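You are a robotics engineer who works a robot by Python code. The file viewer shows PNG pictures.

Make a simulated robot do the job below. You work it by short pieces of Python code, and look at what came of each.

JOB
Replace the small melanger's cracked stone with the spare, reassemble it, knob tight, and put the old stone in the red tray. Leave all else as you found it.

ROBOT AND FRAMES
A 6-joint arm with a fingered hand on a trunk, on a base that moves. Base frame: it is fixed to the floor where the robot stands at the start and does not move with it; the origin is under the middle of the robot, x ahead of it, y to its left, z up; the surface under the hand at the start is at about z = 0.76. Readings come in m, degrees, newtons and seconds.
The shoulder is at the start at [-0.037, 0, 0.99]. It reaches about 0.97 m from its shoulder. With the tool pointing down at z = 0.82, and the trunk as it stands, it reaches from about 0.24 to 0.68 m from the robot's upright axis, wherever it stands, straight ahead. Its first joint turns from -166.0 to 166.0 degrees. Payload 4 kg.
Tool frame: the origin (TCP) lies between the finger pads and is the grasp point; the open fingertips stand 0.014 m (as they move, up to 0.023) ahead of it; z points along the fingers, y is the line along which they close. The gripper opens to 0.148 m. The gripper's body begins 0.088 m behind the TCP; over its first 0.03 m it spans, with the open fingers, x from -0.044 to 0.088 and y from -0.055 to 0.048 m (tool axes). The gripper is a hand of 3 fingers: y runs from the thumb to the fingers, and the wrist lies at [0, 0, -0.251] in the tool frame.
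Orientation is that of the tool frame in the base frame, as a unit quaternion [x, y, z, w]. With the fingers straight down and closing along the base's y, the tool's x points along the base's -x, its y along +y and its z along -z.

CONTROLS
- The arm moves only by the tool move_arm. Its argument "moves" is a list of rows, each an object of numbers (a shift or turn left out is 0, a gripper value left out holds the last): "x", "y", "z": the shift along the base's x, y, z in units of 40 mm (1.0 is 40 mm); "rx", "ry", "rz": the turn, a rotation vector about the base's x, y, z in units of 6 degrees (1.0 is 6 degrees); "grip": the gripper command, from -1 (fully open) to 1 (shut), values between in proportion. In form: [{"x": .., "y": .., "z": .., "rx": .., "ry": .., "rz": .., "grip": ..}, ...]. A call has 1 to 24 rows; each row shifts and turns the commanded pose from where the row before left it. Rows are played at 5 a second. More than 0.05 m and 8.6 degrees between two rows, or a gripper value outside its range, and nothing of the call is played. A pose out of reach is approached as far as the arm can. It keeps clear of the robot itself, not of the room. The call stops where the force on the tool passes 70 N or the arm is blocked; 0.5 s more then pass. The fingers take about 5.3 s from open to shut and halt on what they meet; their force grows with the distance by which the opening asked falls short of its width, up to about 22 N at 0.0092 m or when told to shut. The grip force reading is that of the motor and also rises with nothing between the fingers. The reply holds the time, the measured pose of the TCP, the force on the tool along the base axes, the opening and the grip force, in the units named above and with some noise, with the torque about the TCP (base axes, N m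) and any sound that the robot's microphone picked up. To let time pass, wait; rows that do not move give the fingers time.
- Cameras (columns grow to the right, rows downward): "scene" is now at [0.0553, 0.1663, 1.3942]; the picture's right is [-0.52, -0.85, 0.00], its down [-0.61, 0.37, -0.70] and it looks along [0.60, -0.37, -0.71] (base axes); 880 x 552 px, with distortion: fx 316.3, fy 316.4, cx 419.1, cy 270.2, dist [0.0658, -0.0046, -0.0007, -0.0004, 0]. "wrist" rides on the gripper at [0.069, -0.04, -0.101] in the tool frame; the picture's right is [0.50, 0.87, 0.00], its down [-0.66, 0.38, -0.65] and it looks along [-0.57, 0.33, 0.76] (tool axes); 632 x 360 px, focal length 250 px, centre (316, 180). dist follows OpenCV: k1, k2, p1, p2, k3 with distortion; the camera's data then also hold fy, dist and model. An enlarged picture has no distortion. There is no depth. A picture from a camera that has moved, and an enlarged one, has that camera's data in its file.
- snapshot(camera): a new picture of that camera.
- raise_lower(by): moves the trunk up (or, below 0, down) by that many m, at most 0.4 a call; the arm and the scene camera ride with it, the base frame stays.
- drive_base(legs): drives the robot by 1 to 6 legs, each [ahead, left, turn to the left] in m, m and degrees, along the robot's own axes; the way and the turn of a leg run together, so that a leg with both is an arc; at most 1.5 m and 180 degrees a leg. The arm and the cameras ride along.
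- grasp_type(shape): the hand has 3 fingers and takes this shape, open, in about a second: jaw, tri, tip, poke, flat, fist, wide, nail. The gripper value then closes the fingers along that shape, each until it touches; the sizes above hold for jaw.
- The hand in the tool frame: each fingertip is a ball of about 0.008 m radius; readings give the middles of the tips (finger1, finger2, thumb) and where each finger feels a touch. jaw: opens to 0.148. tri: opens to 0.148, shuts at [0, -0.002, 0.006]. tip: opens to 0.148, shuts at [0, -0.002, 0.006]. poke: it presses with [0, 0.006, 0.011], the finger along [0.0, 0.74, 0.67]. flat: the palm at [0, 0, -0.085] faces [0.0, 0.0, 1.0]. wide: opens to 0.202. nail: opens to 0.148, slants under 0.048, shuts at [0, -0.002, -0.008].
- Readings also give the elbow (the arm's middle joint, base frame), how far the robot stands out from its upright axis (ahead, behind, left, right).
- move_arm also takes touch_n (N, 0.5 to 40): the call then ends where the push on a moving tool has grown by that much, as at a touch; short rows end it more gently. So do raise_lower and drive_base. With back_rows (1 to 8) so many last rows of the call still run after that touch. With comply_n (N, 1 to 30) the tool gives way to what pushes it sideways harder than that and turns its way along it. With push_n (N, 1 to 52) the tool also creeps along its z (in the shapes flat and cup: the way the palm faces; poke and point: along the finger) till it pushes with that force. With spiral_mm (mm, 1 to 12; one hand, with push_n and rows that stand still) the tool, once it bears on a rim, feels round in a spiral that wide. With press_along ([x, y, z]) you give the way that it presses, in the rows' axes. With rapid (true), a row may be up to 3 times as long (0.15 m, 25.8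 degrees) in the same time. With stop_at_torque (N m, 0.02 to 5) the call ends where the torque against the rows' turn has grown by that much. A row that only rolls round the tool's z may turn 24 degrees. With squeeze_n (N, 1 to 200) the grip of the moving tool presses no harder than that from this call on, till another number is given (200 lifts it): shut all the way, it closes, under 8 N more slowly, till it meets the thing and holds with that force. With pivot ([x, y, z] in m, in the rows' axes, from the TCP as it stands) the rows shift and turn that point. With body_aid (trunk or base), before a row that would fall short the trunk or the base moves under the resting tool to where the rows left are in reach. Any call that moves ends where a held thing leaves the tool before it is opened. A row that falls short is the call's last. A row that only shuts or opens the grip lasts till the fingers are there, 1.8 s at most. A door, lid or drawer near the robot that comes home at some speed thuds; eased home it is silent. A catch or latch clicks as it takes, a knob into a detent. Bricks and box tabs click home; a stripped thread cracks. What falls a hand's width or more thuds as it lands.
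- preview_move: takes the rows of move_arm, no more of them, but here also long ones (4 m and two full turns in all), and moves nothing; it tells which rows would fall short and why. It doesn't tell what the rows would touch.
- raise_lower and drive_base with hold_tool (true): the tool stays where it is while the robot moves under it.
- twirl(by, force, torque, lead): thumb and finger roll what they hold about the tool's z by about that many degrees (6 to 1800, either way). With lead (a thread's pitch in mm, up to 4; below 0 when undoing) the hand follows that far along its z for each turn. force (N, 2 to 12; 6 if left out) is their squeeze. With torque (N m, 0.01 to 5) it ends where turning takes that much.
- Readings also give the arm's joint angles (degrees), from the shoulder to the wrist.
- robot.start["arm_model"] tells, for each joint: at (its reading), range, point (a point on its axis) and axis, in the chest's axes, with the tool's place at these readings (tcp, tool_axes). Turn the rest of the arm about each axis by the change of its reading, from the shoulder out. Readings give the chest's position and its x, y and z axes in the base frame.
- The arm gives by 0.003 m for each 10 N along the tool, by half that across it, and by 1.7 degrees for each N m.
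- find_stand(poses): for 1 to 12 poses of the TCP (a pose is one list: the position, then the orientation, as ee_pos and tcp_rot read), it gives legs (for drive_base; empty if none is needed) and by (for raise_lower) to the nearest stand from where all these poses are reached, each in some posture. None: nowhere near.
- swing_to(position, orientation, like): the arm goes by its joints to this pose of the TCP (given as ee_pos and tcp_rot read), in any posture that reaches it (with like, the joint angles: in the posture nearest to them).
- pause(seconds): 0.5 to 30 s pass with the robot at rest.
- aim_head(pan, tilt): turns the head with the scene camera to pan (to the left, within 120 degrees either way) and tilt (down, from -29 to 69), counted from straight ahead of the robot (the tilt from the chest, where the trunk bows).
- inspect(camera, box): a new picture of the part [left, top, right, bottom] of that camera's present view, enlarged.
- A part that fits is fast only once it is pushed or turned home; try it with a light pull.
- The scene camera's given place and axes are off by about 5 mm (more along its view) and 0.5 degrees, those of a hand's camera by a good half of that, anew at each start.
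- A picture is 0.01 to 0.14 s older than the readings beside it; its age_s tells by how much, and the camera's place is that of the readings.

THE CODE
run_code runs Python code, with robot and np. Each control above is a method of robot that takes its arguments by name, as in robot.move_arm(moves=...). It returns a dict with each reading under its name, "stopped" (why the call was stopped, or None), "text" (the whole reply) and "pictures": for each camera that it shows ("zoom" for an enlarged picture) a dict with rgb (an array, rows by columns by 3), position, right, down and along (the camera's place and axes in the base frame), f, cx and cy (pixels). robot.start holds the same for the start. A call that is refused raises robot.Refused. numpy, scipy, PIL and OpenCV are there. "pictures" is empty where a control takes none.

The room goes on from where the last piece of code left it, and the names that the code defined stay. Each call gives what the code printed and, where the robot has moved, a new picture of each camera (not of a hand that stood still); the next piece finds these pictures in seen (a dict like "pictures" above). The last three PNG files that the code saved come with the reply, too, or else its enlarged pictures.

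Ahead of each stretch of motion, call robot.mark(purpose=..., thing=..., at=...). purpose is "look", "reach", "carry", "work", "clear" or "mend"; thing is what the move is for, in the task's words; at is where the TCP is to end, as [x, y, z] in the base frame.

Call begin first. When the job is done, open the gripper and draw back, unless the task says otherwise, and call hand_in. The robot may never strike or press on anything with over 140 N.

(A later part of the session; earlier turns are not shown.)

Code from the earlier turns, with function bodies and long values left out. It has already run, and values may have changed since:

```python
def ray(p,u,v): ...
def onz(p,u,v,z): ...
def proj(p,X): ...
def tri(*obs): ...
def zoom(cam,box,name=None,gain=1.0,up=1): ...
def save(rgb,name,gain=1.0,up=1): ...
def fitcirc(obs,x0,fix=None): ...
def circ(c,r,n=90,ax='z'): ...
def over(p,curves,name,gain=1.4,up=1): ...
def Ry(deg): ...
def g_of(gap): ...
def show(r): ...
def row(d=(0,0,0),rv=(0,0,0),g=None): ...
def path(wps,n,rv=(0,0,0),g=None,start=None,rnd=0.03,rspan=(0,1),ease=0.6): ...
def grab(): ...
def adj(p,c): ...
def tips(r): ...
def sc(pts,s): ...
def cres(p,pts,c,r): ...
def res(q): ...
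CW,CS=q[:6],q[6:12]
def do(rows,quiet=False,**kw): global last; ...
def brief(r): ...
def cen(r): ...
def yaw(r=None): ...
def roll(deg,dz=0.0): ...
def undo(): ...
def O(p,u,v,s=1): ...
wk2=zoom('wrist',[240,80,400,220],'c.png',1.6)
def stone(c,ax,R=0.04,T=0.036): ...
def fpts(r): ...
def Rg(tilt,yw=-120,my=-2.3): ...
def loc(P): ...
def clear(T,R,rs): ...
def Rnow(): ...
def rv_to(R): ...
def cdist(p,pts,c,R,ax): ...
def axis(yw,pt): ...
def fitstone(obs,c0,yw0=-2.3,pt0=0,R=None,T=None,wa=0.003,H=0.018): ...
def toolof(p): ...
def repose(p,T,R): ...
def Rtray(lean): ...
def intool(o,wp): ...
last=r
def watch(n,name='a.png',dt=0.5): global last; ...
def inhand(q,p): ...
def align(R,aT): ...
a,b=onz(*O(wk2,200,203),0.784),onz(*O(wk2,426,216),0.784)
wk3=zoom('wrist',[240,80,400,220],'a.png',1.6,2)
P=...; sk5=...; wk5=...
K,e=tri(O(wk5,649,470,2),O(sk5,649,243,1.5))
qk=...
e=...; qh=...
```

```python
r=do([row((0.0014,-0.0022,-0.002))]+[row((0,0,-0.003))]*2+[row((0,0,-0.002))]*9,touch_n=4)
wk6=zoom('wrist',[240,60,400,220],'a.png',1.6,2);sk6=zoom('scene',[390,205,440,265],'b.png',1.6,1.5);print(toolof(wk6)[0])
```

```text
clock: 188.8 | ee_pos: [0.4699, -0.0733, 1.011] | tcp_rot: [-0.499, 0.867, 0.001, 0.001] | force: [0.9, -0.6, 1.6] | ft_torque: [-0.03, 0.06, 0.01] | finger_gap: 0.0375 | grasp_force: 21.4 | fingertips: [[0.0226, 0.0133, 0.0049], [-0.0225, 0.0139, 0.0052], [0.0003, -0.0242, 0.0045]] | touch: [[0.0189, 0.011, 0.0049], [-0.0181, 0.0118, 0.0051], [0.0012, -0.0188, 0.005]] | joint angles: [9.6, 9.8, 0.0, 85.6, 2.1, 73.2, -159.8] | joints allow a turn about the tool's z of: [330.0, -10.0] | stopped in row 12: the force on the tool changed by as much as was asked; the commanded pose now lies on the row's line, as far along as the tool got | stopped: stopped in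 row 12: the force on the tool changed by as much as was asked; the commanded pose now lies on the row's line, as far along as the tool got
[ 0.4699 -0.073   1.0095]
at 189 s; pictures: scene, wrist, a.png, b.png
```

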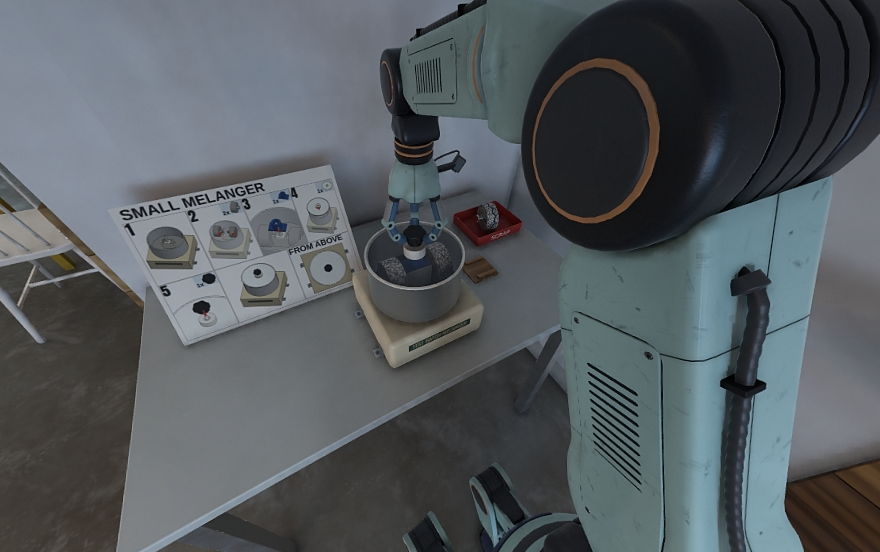

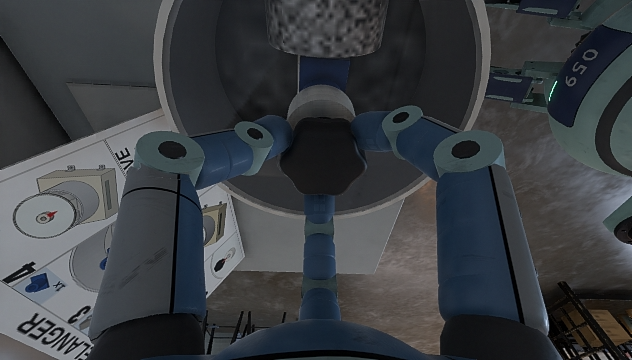

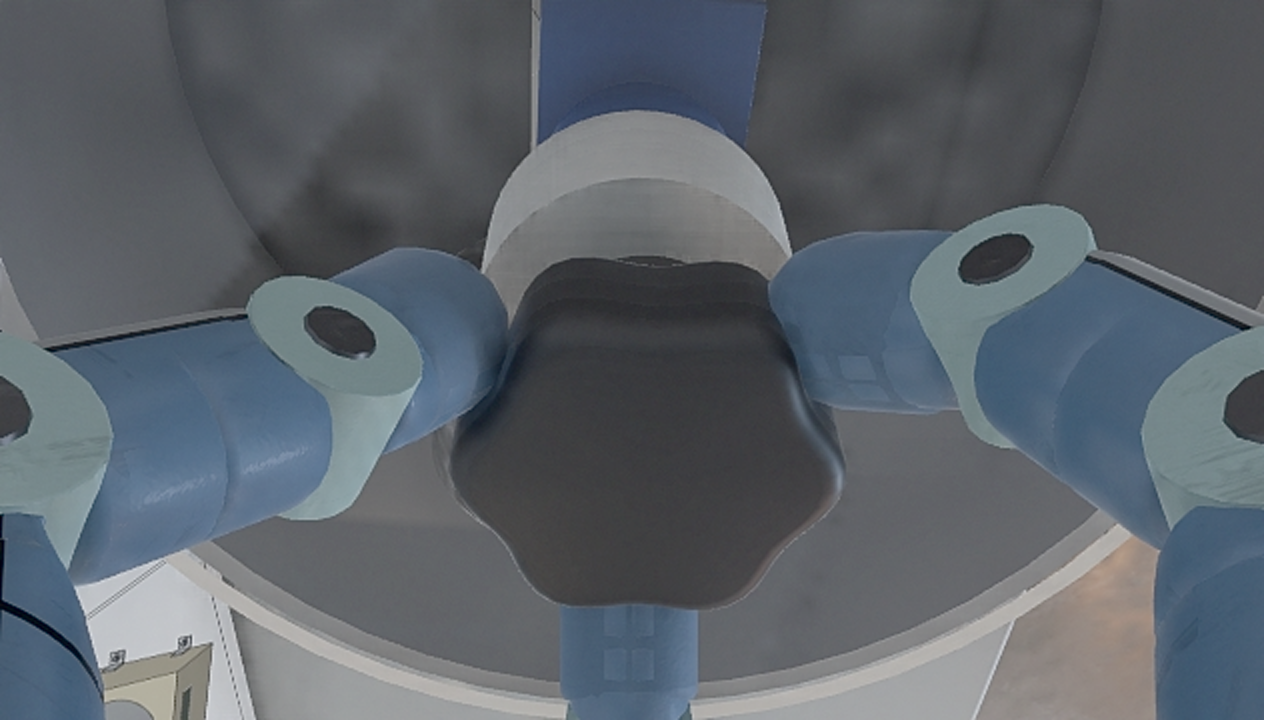

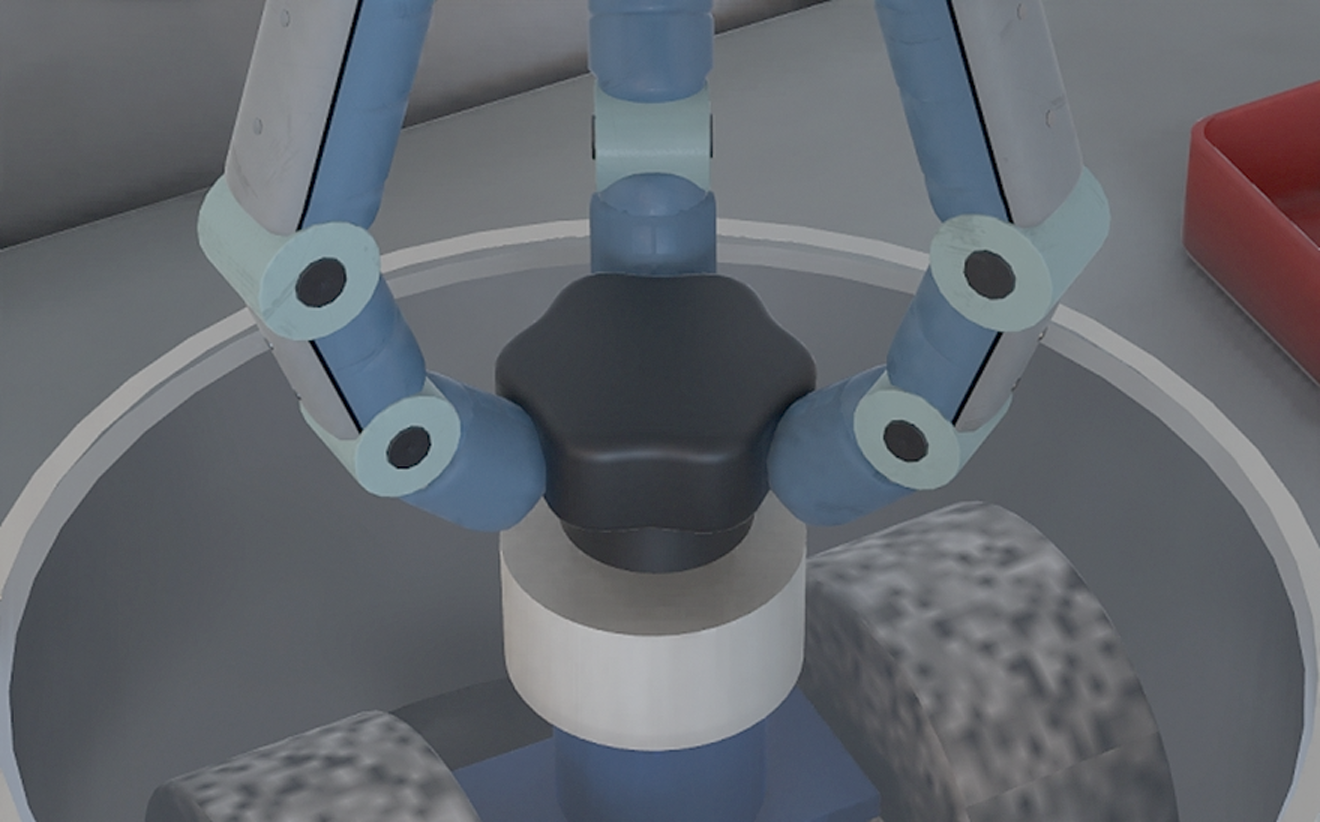

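```python
robot.mark(purpose='work',thing='knob',at=[0.468,-0.0733,1.006])
pv=[-0.0019,0.0009,0]
angs=[4,8,12,16]+[20]*12+[12,8]
rows=[row((0,0,-0.0008 if i==0 else -0.00125*a/360),(0,0,-a)) for i,a in enumerate(angs)];print(sum(angs))
r=do(rows+[row(),row()],pivot=pv,rapid=True,stop_at_torque=0.45)
print(cen(last),yaw())
sk7=zoom('scene',[390,205,440,265],'b.png',1.6,1.5)
```

```text
300
clock: 192.9 | ee_pos: [0.4698, -0.0724, 1.0092] | tcp_rot: [0.865, -0.503, 0.001, -0.001] | force: [2.9, 2.1, 2.8] | mean force: [1.96, 1.83, 2.74] | ft_torque: [-0.03, 0.0, 0.0] | finger_gap: 0.0375 | grasp_force: 22.1 | fingertips: [[0.022, 0.0124, 0.0044], [-0.0233, 0.0128, 0.005], [0.0003, -0.0242, 0.0045]] | touch: [[0.0178, 0.0108, 0.0057], [-0.0201, 0.0105, 0.0042], [0.0012, -0.0194, 0.0044]] | joint angles: [9.4, 9.6, 0.0, 86.1, 2.1, 72.7, 140.5] | joints allow a turn about the tool's z of: [30.0, -310.0] | stopped: None
(array([ 0.4684, -0.0723,  1.0092]), array([-0.0014,  0.0001, -0.    ]), np.float64(0.02537786151939605)) [119.6437   0.0414  -0.1566]
at 193 s; pictures: scene, wrist, b.png
```

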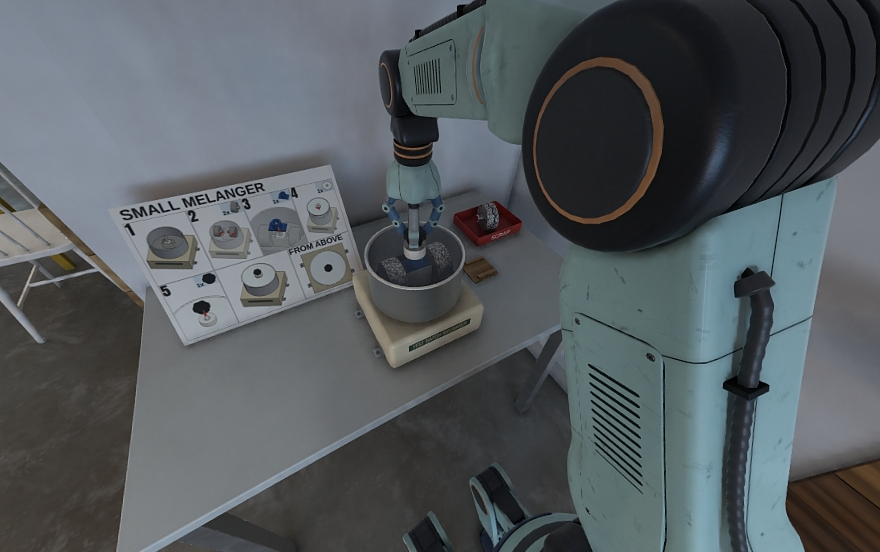

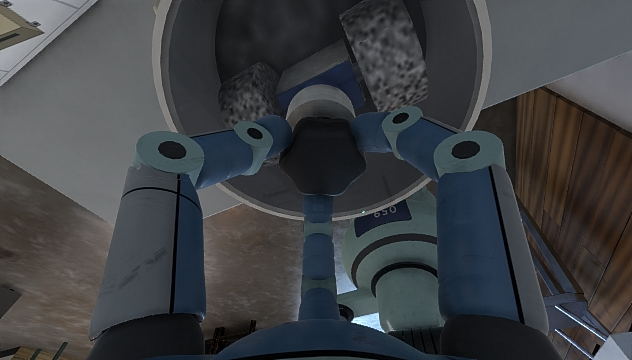

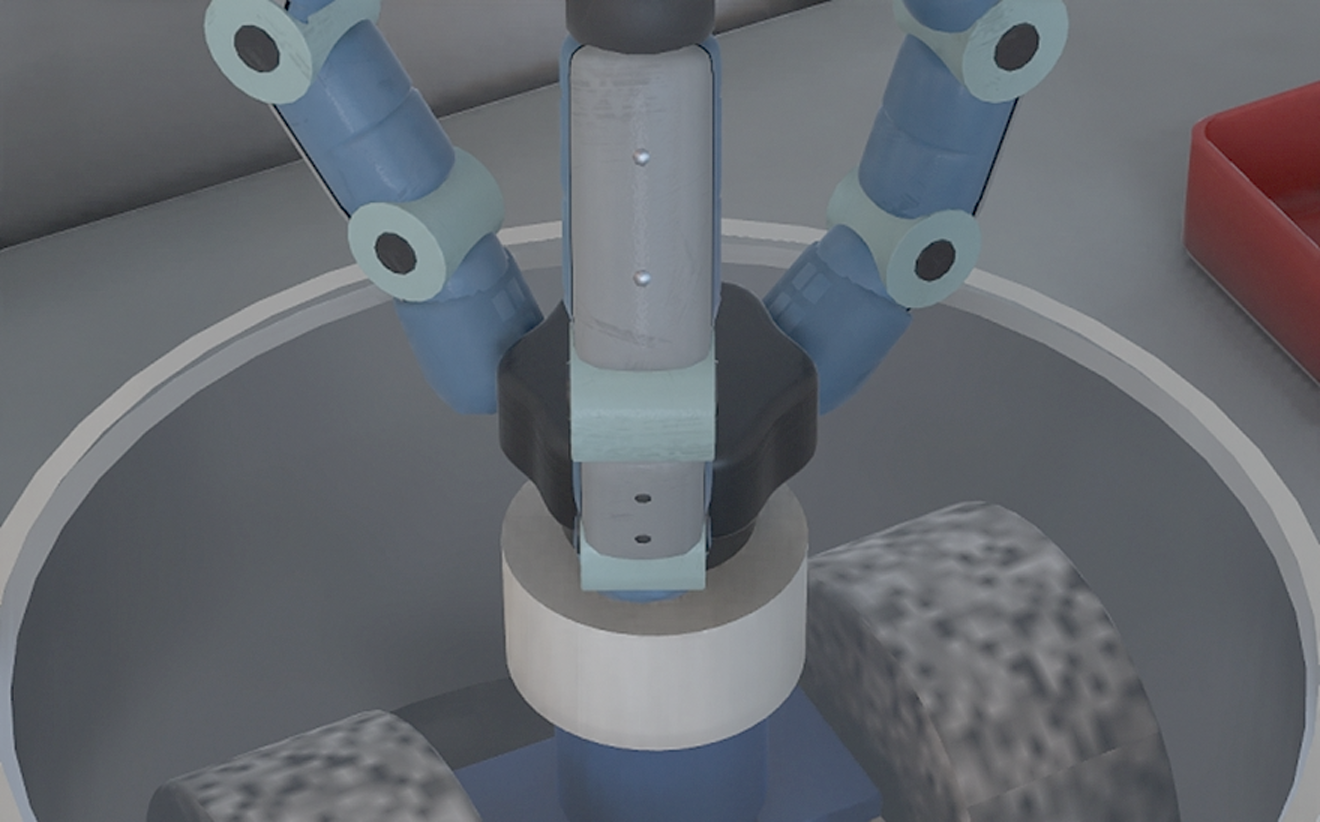

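```python
def regrip(d=(0,0,0),back=300):
    rows=roll(back);rows[0]=row(d,(0,0,8))
    do([row(g=g_of(0.054))]+rows+[row(g=g_of(0.022))])
ims=[]
for i in range(2):
    regrip((-0.0014,-0.001,0.0005) if i==0 else (0,0,0))
    ims.append(zoom('scene',[390,205,440,265])['rgb'][130:520,300:580])
    r=do(roll(-300,-0.001),stop_at_torque=0.25);print(cen(last),yaw())
    if r['stopped']: break
ims.append(zoom('scene',[390,205,440,265])['rgb'][130:520,300:580])
save(np.hstack([sk6['rgb'][130:520,300:580]]+ims),'a.png',1.6,1.3)
```

```text
clock: 198.4 | ee_pos: [0.4684, -0.0738, 1.0093] | tcp_rot: [-0.5, 0.866, 0.002, 0.0] | force: [-1.2, -1.0, 0.8] | ft_torque: [0.04, -0.02, 0.03] | finger_gap: 0.0383 | grasp_force: 15.2 | fingertips: [[0.023, 0.0134, 0.0051], [-0.0233, 0.0128, 0.005], [0.0, -0.0245, 0.0052]] | touch: [[0.0174, 0.0123, 0.0048], [-0.019, 0.01, 0.0052], [-0.0012, -0.0201, 0.0046]] | joint angles: [9.6, 9.7, 0.0, 86.2, 2.1, 72.9, -160.0] | joints allow a turn about the tool's z of: [330.0, -10.0] | stopped: None
clock: 202.2 | ee_pos: [0.47, -0.0747, 1.0081] | tcp_rot: [0.865, -0.501, 0.0, -0.002] | force: [1.0, 2.5, -0.1] | ft_torque: [0.03, 0.0, -0.07] | finger_gap: 0.0398 | grasp_force: 15.8 | fingertips: [[0.023, 0.0134, 0.0051], [-0.0244, 0.013, 0.0042], [0.0, -0.0245, 0.0052]] | touch: [[0.0183, 0.013, 0.0043], [-0.0191, 0.01, 0.0043], [-0.0013, -0.0197, 0.0057]] | joint angles: [9.5, 9.6, 0.0, 86.5, 2.1, 72.5, 140.1] | joints allow a turn about the tool's z of: [30.0, -310.0] | stopped: None
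(array([ 0.4681, -0.0751,  1.0081]), array([-0.0019, -0.0004, -0.    ]), np.float64(0.026302218748968733)) [119.8421  -0.1149  -0.1984]
clock: 207.3 | ee_pos: [0.4695, -0.075, 1.0085] | tcp_rot: [-0.501, 0.865, 0.002, -0.003] | force: [-0.9, 1.1, 0.3] | ft_torque: [-0.01, 0.02, 0.02] | finger_gap: 0.0379 | grasp_force: 21.6 | fingertips: [[0.0221, 0.0136, 0.0053], [-0.0234, 0.0136, 0.005], [-0.0001, -0.024, 0.0053]] | touch: [[0.0184, 0.0101, 0.0048], [-0.02, 0.0109, 0.0052], [0.0, -0.0189, 0.0043]] | joint angles: [9.5, 9.8, 0.0, 86.1, 2.0, 73.1, -160.1] | joints allow a turn about the tool's z of: [330.0, -10.0] | stopped: None
clock: 210.7 | ee_pos: [0.4679, -0.074, 1.0086] | tcp_rot: [0.867, -0.499, 0.0, 0.0] | force: [-2.9, 0.9, -0.4] | ft_torque: [0.03, 0.05, 0.01] | finger_gap: 0.0393 | grasp_force: 22.0 | fingertips: [[0.0228, 0.0134, 0.0049], [-0.024, 0.0131, 0.0053], [0.0002, -0.0247, 0.0055]] | touch: [[0.018, 0.0103, 0.0046], [-0.0203, 0.0091, 0.0051], [0.0005, -0.0207, 0.0049]] | joint angles: [9.5, 9.5, 0.0, 86.7, 2.0, 72.4, 140.0] | joints allow a turn about the tool's z of: [30.0, -310.0] | stopped: None
(array([ 0.4664, -0.0743,  1.0086]), array([-0.0015, -0.0003,  0.    ]), np.float64(0.026192707450047193)) [120.155   0.      0.   ]
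at 211 s; pictures: scene, wrist, a.png
```

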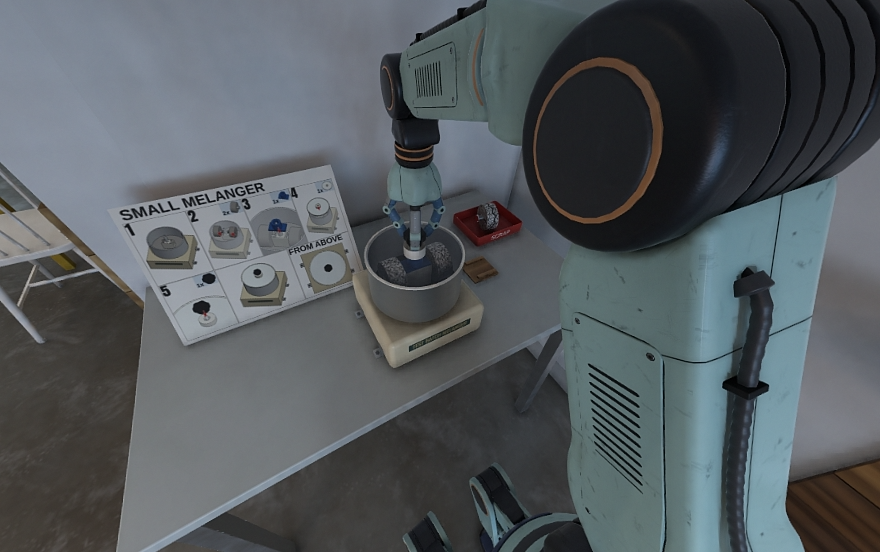

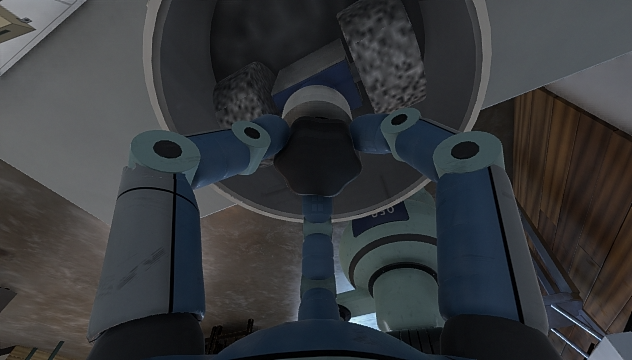

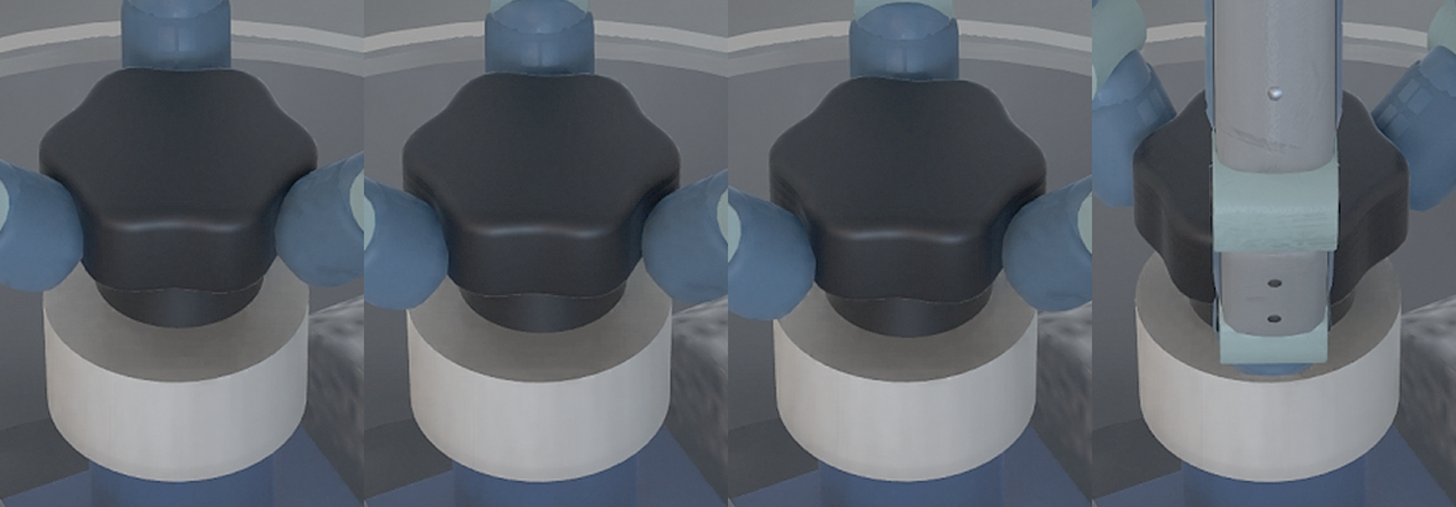

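```python
regrip((0,0.0005,-0.0005))
ims=[zoom('scene',[390,205,440,265])['rgb'][130:520,300:580]]
r=do([row((0,0,-0.001),(0,0,-8))]+[row(rv=(0,0,-292/18))]*18,stop_at_torque=0.25);print(cen(last),yaw())
ims.append(zoom('scene',[390,205,440,265])['rgb'][130:520,300:580])
save(np.hstack(ims),'a.png',1.6,1.3)
```

```text
clock: 215.8 | ee_pos: [0.4698, -0.0739, 1.007] | tcp_rot: [-0.502, 0.865, -0.001, 0.001] | force: [1.0, 0.3, 0.3] | ft_torque: [0.01, 0.01, 0.02] | finger_gap: 0.04 | grasp_force: 21.5 | fingertips: [[0.0225, 0.013, 0.0054], [-0.0215, 0.0129, 0.0056], [0.0002, -0.0247, 0.0055]] | touch: [[0.0187, 0.0115, 0.0048], [-0.0183, 0.0108, 0.0046], [0.0011, -0.0201, 0.0049]] | joint angles: [9.4, 9.6, 0.0, 86.7, 1.9, 72.2, -160.0] | joints allow a turn about the tool's z of: [330.0, -10.0] | stopped: None
clock: 220.0 | ee_pos: [0.4681, -0.0728, 1.0059] | tcp_rot: [0.865, -0.501, -0.001, -0.001] | force: [-2.0, 4.0, 0.4] | ft_torque: [-0.03, 0.04, 0.03] | finger_gap: 0.0401 | grasp_force: 22.0 | fingertips: [[0.0225, 0.013, 0.0054], [-0.0215, 0.0129, 0.0056], [0.0002, -0.0247, 0.0055]] | touch: [[0.0188, 0.011, 0.0049], [-0.0183, 0.0111, 0.0053], [0.0011, -0.0197, 0.0055]] | joint angles: [9.5, 9.6, 0.0, 86.9, 2.2, 72.2, 140.2] | joints allow a turn about the tool's z of: [30.0, -310.0] | stopped: None
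(array([ 0.4679, -0.0735,  1.0059]), array([-0.0002, -0.0007, -0.    ]), np.float64(0.025253368797187835)) [119.842   -0.1567  -0.0417]
at 220 s; pictures: scene, wrist, a.png
```

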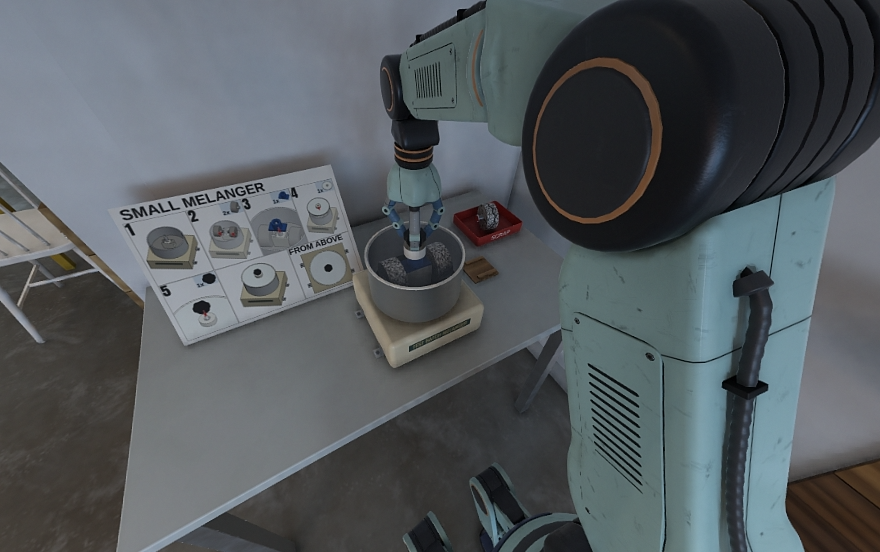

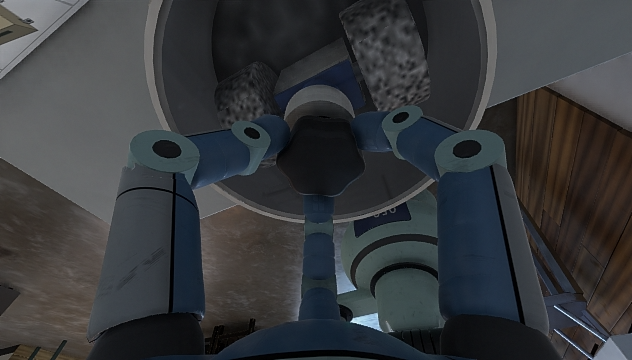

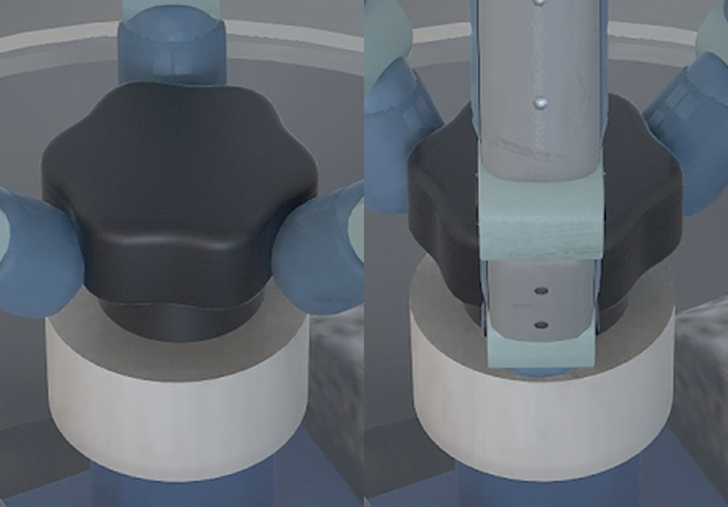

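```python
regrip((0,0.0005,0),296)
ims=[zoom('scene',[390,205,440,265])['rgb'][130:520,300:580]];wa0=zoom('wrist',[240,80,400,220])
r=do([row((0,0,-0.0008),(0,0,-8))]+[row(rv=(0,0,-10))]*23,stop_at_torque=0.25);print(cen(last),yaw())
ims.append(zoom('scene',[390,205,440,265])['rgb'][130:520,300:580]);wa1=zoom('wrist',[240,80,400,220])
save(np.hstack(ims),'a.png',1.6,1.3);save(np.hstack([wa0['rgb'],wa1['rgb']]),'b.png',1.6)
```

```text
clock: 225.7 | ee_pos: [0.4686, -0.0736, 1.0055] | tcp_rot: [-0.472, 0.882, 0.001, -0.002] | force: [-2.6, -0.6, 0.2] | ft_torque: [-0.01, 0.01, 0.03] | finger_gap: 0.0391 | grasp_force: 15.1 | fingertips: [[0.0225, 0.013, 0.0054], [-0.0215, 0.0129, 0.0056], [0.0002, -0.0247, 0.0055]] | touch: [[0.0184, 0.0118, 0.005], [-0.0182, 0.0106, 0.0049], [-0.0011, -0.0196, 0.0053]] | joint angles: [9.4, 9.8, 0.0, 86.6, 1.9, 72.6, -156.0] | joints allow a turn about the tool's z of: [320.0, -10.0] | stopped: None
clock: 230.9 | ee_pos: [0.4691, -0.0731, 1.0049] | tcp_rot: [1.0, -0.018, -0.001, 0.0] | force: [-1.0, 3.5, -0.5] | ft_torque: [0.0, 0.03, 0.06] | finger_gap: 0.0388 | grasp_force: 22.0 | fingertips: [[0.0225, 0.0123, 0.0047], [-0.0231, 0.0126, 0.0045], [0.0002, -0.0247, 0.0055]] | touch: [[0.0174, 0.012, 0.005], [-0.0192, 0.0104, 0.0045], [-0.0012, -0.0204, 0.0051]] | joint angles: [9.4, 9.8, 0.0, 86.6, 2.0, 72.3, 82.3] | joints allow a turn about the tool's z of: [90.0, -250.0] | stopped: None
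(array([ 0.4687, -0.074 ,  1.0049]), array([-0.0004, -0.0009,  0.    ]), np.float64(0.0255739051422934)) [177.9376  -0.1146   0.0021]
at 231 s; pictures: scene, wrist, a.png, b.png
```

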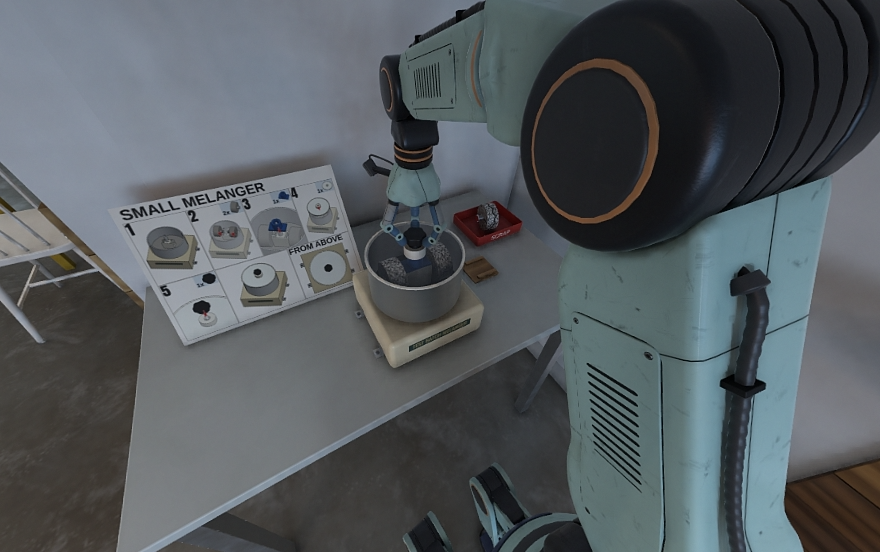

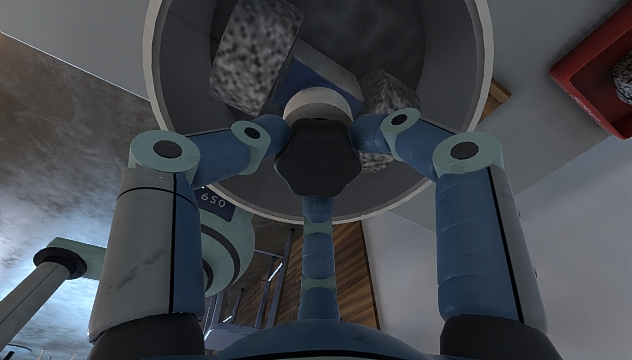

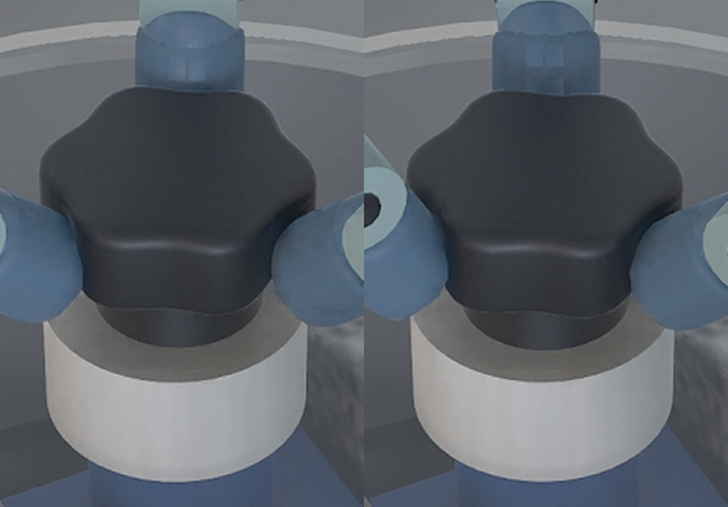

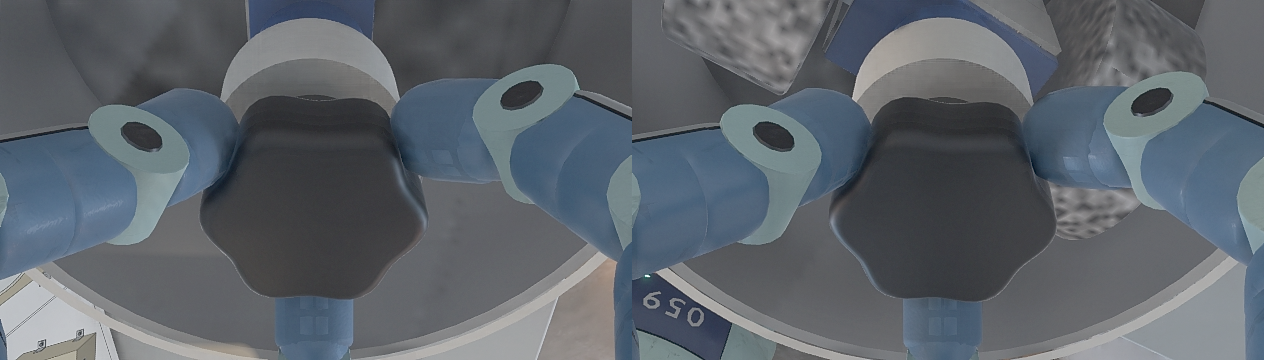

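```python
r=do([row(rv=(0,0,-5))]*16,stop_at_torque=0.25);print(cen(last),yaw())
wa2=zoom('wrist',[240,80,400,220]);save(np.hstack([wa1['rgb'],wa2['rgb']]),'b.png',1.6)
sk9=zoom('scene',[355,210,475,300],'a.png',1.6,1.5)
```

```text
clock: 235.1 | ee_pos: [0.4681, -0.0747, 1.0049] | tcp_rot: [0.814, -0.582, -0.001, 0.004] | force: [0.6, -1.3, -0.4] | ft_torque: [-0.03, 0.06, 0.24] | finger_gap: 0.0392 | grasp_force: 22.1 | fingertips: [[0.0234, 0.0133, 0.005], [-0.022, 0.0136, 0.0043], [-0.0001, -0.0243, 0.004]] | touch: [[0.018, 0.0123, 0.0051], [-0.0176, 0.011, 0.005], [-0.0012, -0.0193, 0.0038]] | joint angles: [9.3, 9.9, 0.0, 86.6, 1.7, 72.3, 151.5] | joints allow a turn about the tool's z of: [20.0, -320.0] | stopped in row 15: the torque grew by the amount asked; the commanded pose is now the measured one | stopped: stopped in row 15: the torque grew by the amount asked; the commanded pose is now the measured one
(array([ 0.467 , -0.0757,  1.0049]), array([-0.0011, -0.001 ,  0.    ]), np.float64(0.025703638091761863)) [108.8721   0.1733   0.4392]
at 235 s; pictures: scene, wrist, b.png, a.png
```

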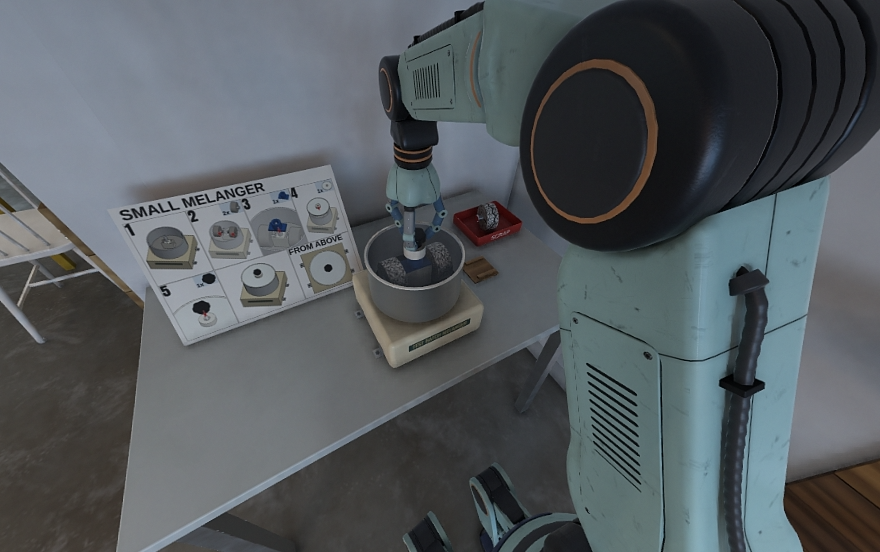

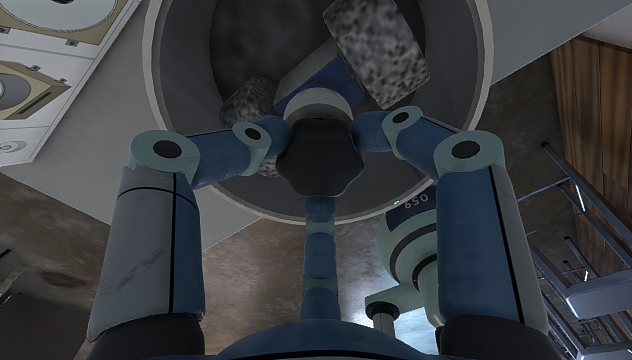

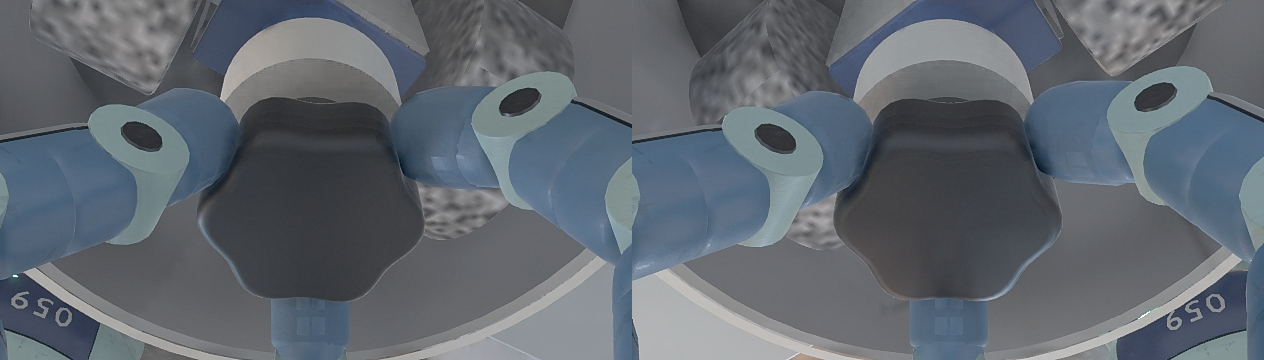

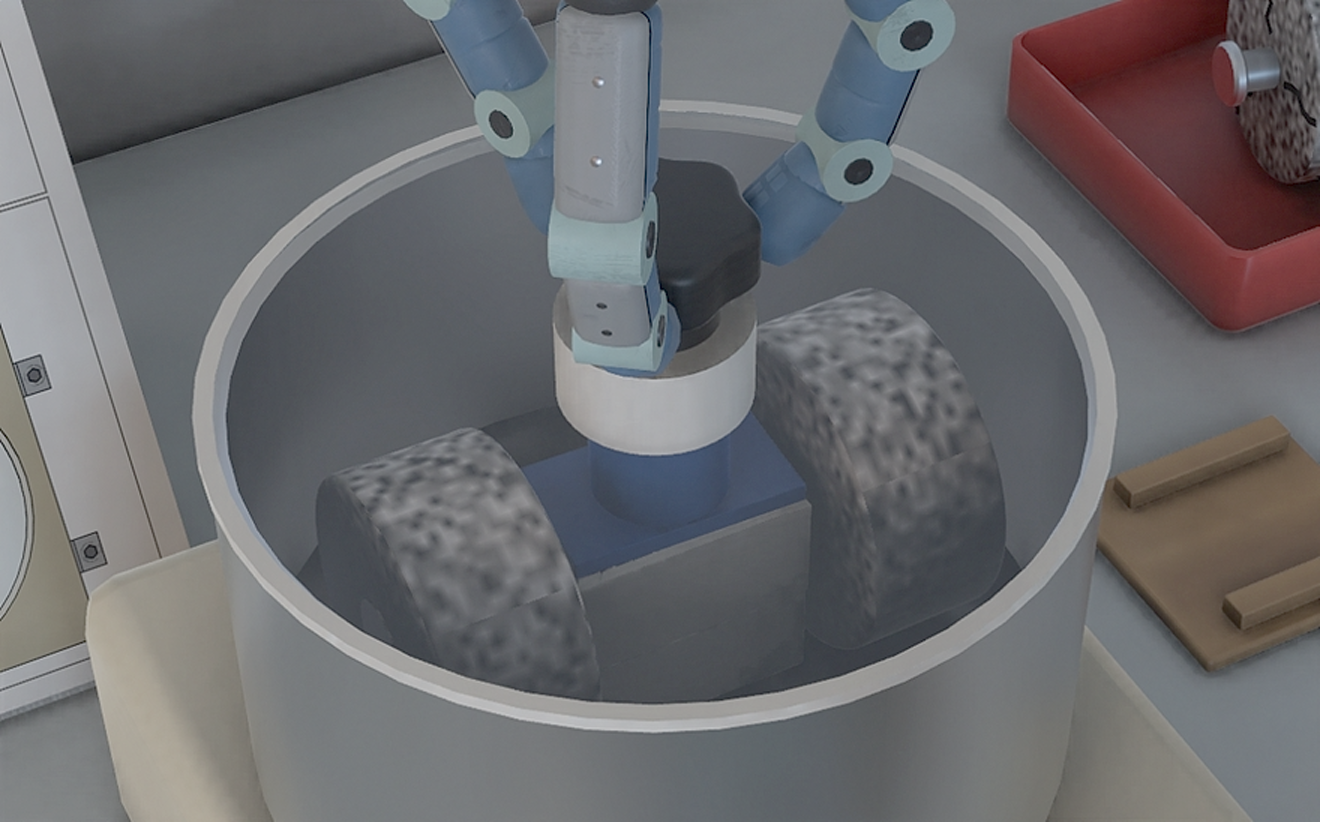

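```python
r=do([row(rv=(0,0,-2))]*8+[row(),row()],stop_at_torque=0.5);print(yaw())
wa3=zoom('wrist',[240,80,400,220]);save(np.hstack([wa2['rgb'],wa3['rgb']]),'b.png',1.6)
```

```text
clock: 237.6 | ee_pos: [0.4676, -0.0749, 1.0051] | tcp_rot: [0.728, -0.685, -0.003, 0.003] | force: [0.1, -0.3, -0.5] | mean force: [-0.08, -0.42, -0.13] | ft_torque: [0.02, 0.02, 0.47] | finger_gap: 0.0391 | grasp_force: 21.9 | fingertips: [[0.0234, 0.0133, 0.005], [-0.022, 0.0136, 0.0043], [-0.0002, -0.0246, 0.004]] | touch: [[0.0202, 0.0112, 0.0043], [-0.0179, 0.0113, 0.0049], [0.0002, -0.0194, 0.0049]] | joint angles: [9.4, 10.0, 0.0, 86.4, 1.8, 72.7, 166.8] | joints allow a turn about the tool's z of: [0.0, -340.0] | stopped: None
[93.4861 -0.0148  0.4861]
at 238 s; pictures: scene, wrist, b.png
```

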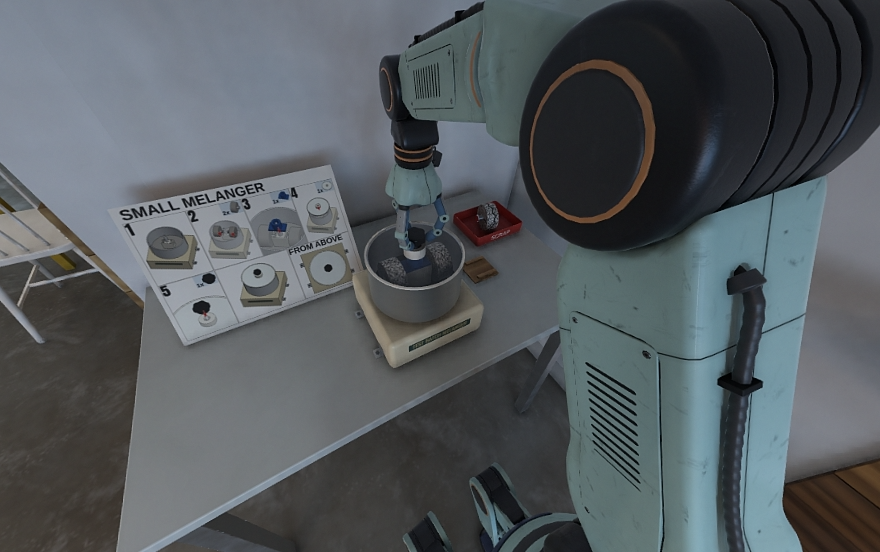

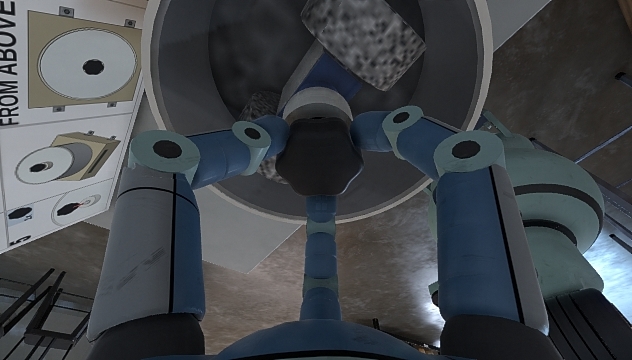

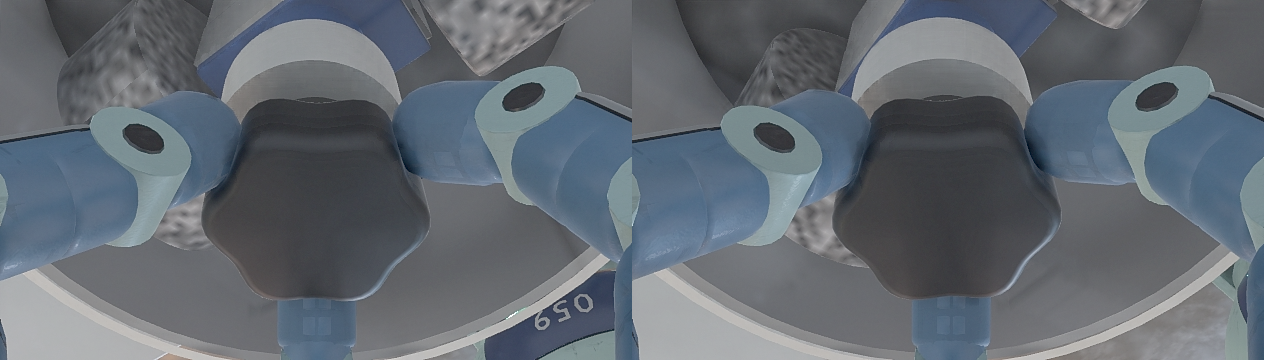

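```python
regrip((0,0.0008,0.001),62)
wa4=zoom('wrist',[240,80,400,220])
r=do([row(rv=(0,0,-3))]*5+[row(rv=(0,0,-2))]*9+[row(),row()],stop_at_torque=0.8);print(yaw())
wa5=zoom('wrist',[240,80,400,220]);save(np.hstack([wa4['rgb'],wa5['rgb']]),'b.png',1.6)
```

```text
clock: 240.7 | ee_pos: [0.4683, -0.0718, 1.0042] | tcp_rot: [0.975, -0.221, -0.001, 0.0] | force: [0.9, 0.7, 0.3] | ft_torque: [0.06, 0.0, -0.06] | finger_gap: 0.0383 | grasp_force: 22.5 | fingertips: [[0.0223, 0.0127, 0.0051], [-0.0233, 0.013, 0.0053], [-0.0001, -0.0245, 0.0056]] | touch: [[0.0183, 0.0116, 0.0053], [-0.0179, 0.0116, 0.0048], [-0.0007, -0.0216, 0.0045]] | joint angles: [9.3, 9.7, 0.0, 86.8, 2.0, 72.2, 105.7] | joints allow a turn about the tool's z of: [60.0, -270.0] | stopped: None
clock: 246.2 | ee_pos: [0.4696, -0.0738, 1.0049] | tcp_rot: [0.884, -0.468, -0.001, 0.001] | force: [3.3, -2.4, 0.0] | mean force: [4.02, -4.24, -0.16] | ft_torque: [0.04, 0.01, 0.73] | finger_gap: 0.0388 | grasp_force: 21.9 | fingertips: [[0.0221, 0.0109, 0.0053], [-0.0222, 0.0143, 0.0045], [0.0, -0.0235, 0.005]] | touch: [[0.0179, 0.0101, 0.0054], [-0.019, 0.0126, 0.0053], [-0.0013, -0.0188, 0.0045]] | joint angles: [9.3, 9.9, 0.0, 86.5, 1.8, 72.3, 136.1] | joints allow a turn about the tool's z of: [30.0, -310.0] | stopped in row 16: the torque grew by the amount asked; the commanded pose is now the measured one | stopped: stopped in row 16: the torque grew by the amount asked; the commanded pose is now the measured one
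[124.2054  -0.0476   0.1549]
at 246 s; pictures: scene, wrist, b.png
```

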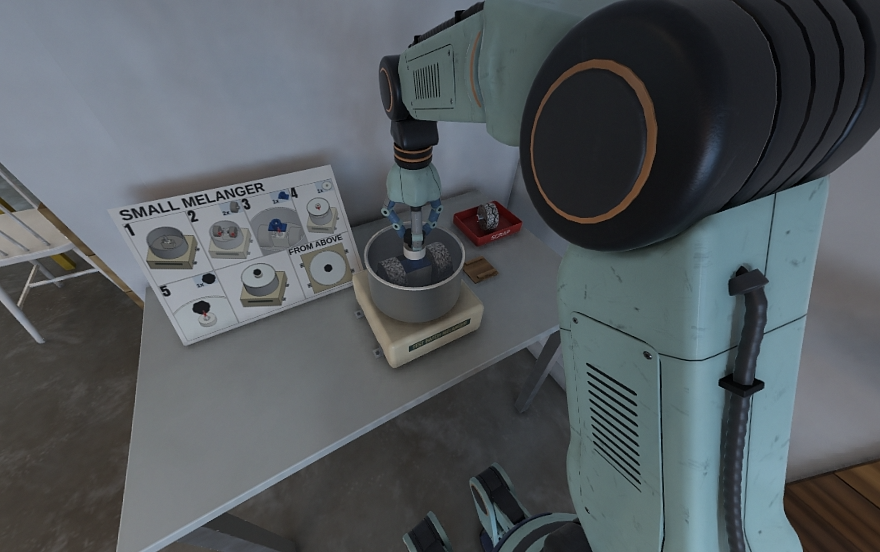

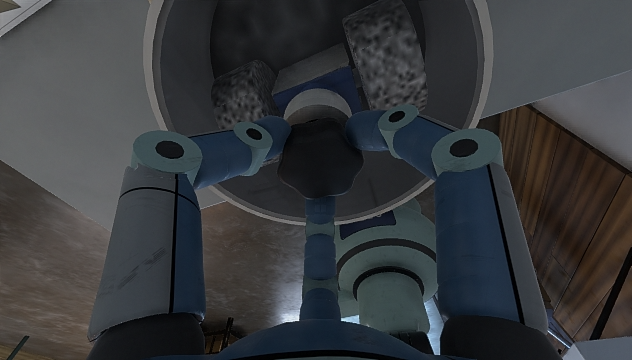

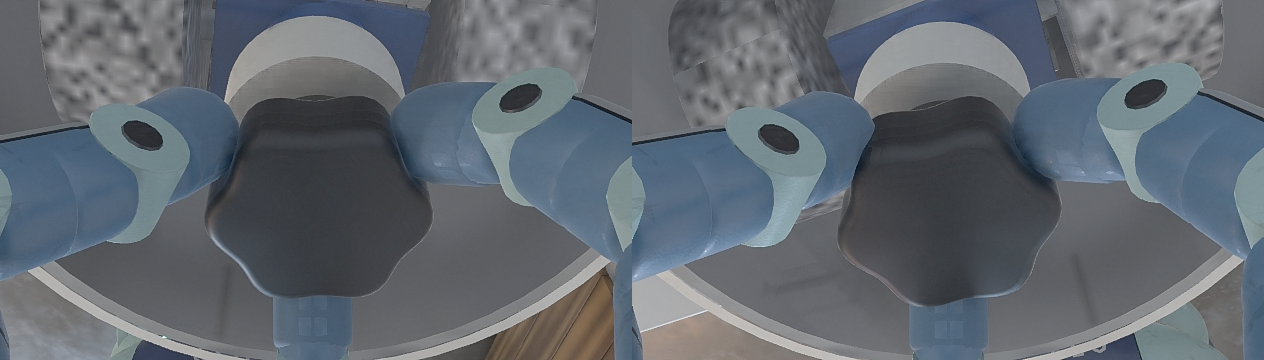

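```python
robot.mark(purpose='clear',thing='knob',at=[0.42,-0.06,1.14])
r=do([row(g=g_of(0.07))])
r=do(path([[0.469,-0.0735,1.10],[0.42,-0.06,1.14]],10,g=-1,rnd=0.04)+[row()])
f1=zoom('scene',[355,210,475,300],'a.png',1.6,1.5);f2=zoom('scene',[445,192,530,290],'b.png',1.6,1.5);f3=zoom('scene',[380,218,470,295],'c.png',1.0,1)
```

```text
clock: 248.1 | ee_pos: [0.4688, -0.0735, 1.0042] | tcp_rot: [0.878, -0.478, -0.001, 0.002] | force: [0.2, 0.6, -1.0] | mean force: [0.57, -0.71, -0.07] | ft_torque: [0.02, 0.0, 0.0] | finger_gap: 0.0698 | grasp_force: 0.0 | fingertips: [[0.037, 0.0214, 0.0062], [-0.0367, 0.0218, 0.0063], [0.0002, -0.0433, 0.0056]] | joint angles: [9.3, 9.9, 0.0, 86.7, 1.8, 72.2, 137.4] | joints allow a turn about the tool's z of: [30.0, -310.0] | stopped: None
clock: 250.4 | ee_pos: [0.4201, -0.0588, 1.1401] | tcp_rot: [0.879, -0.477, 0.001, 0.002] | force: [0.2, 0.5, 0.2] | ft_torque: [0.01, -0.01, -0.02] | finger_gap: 0.1474 | grasp_force: 0.1 | fingertips: [[0.0701, 0.0404, 0.006], [-0.0709, 0.0404, 0.0065], [-0.0002, -0.0809, 0.0059]] | joint angles: [9.1, 0.9, 0.0, 76.9, 1.7, 90.9, 138.2] | joints allow a turn about the tool's z of: [30.0, -310.0] | stopped: None
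at 250 s; pictures: scene, wrist, a.png, b.png, c.png
```

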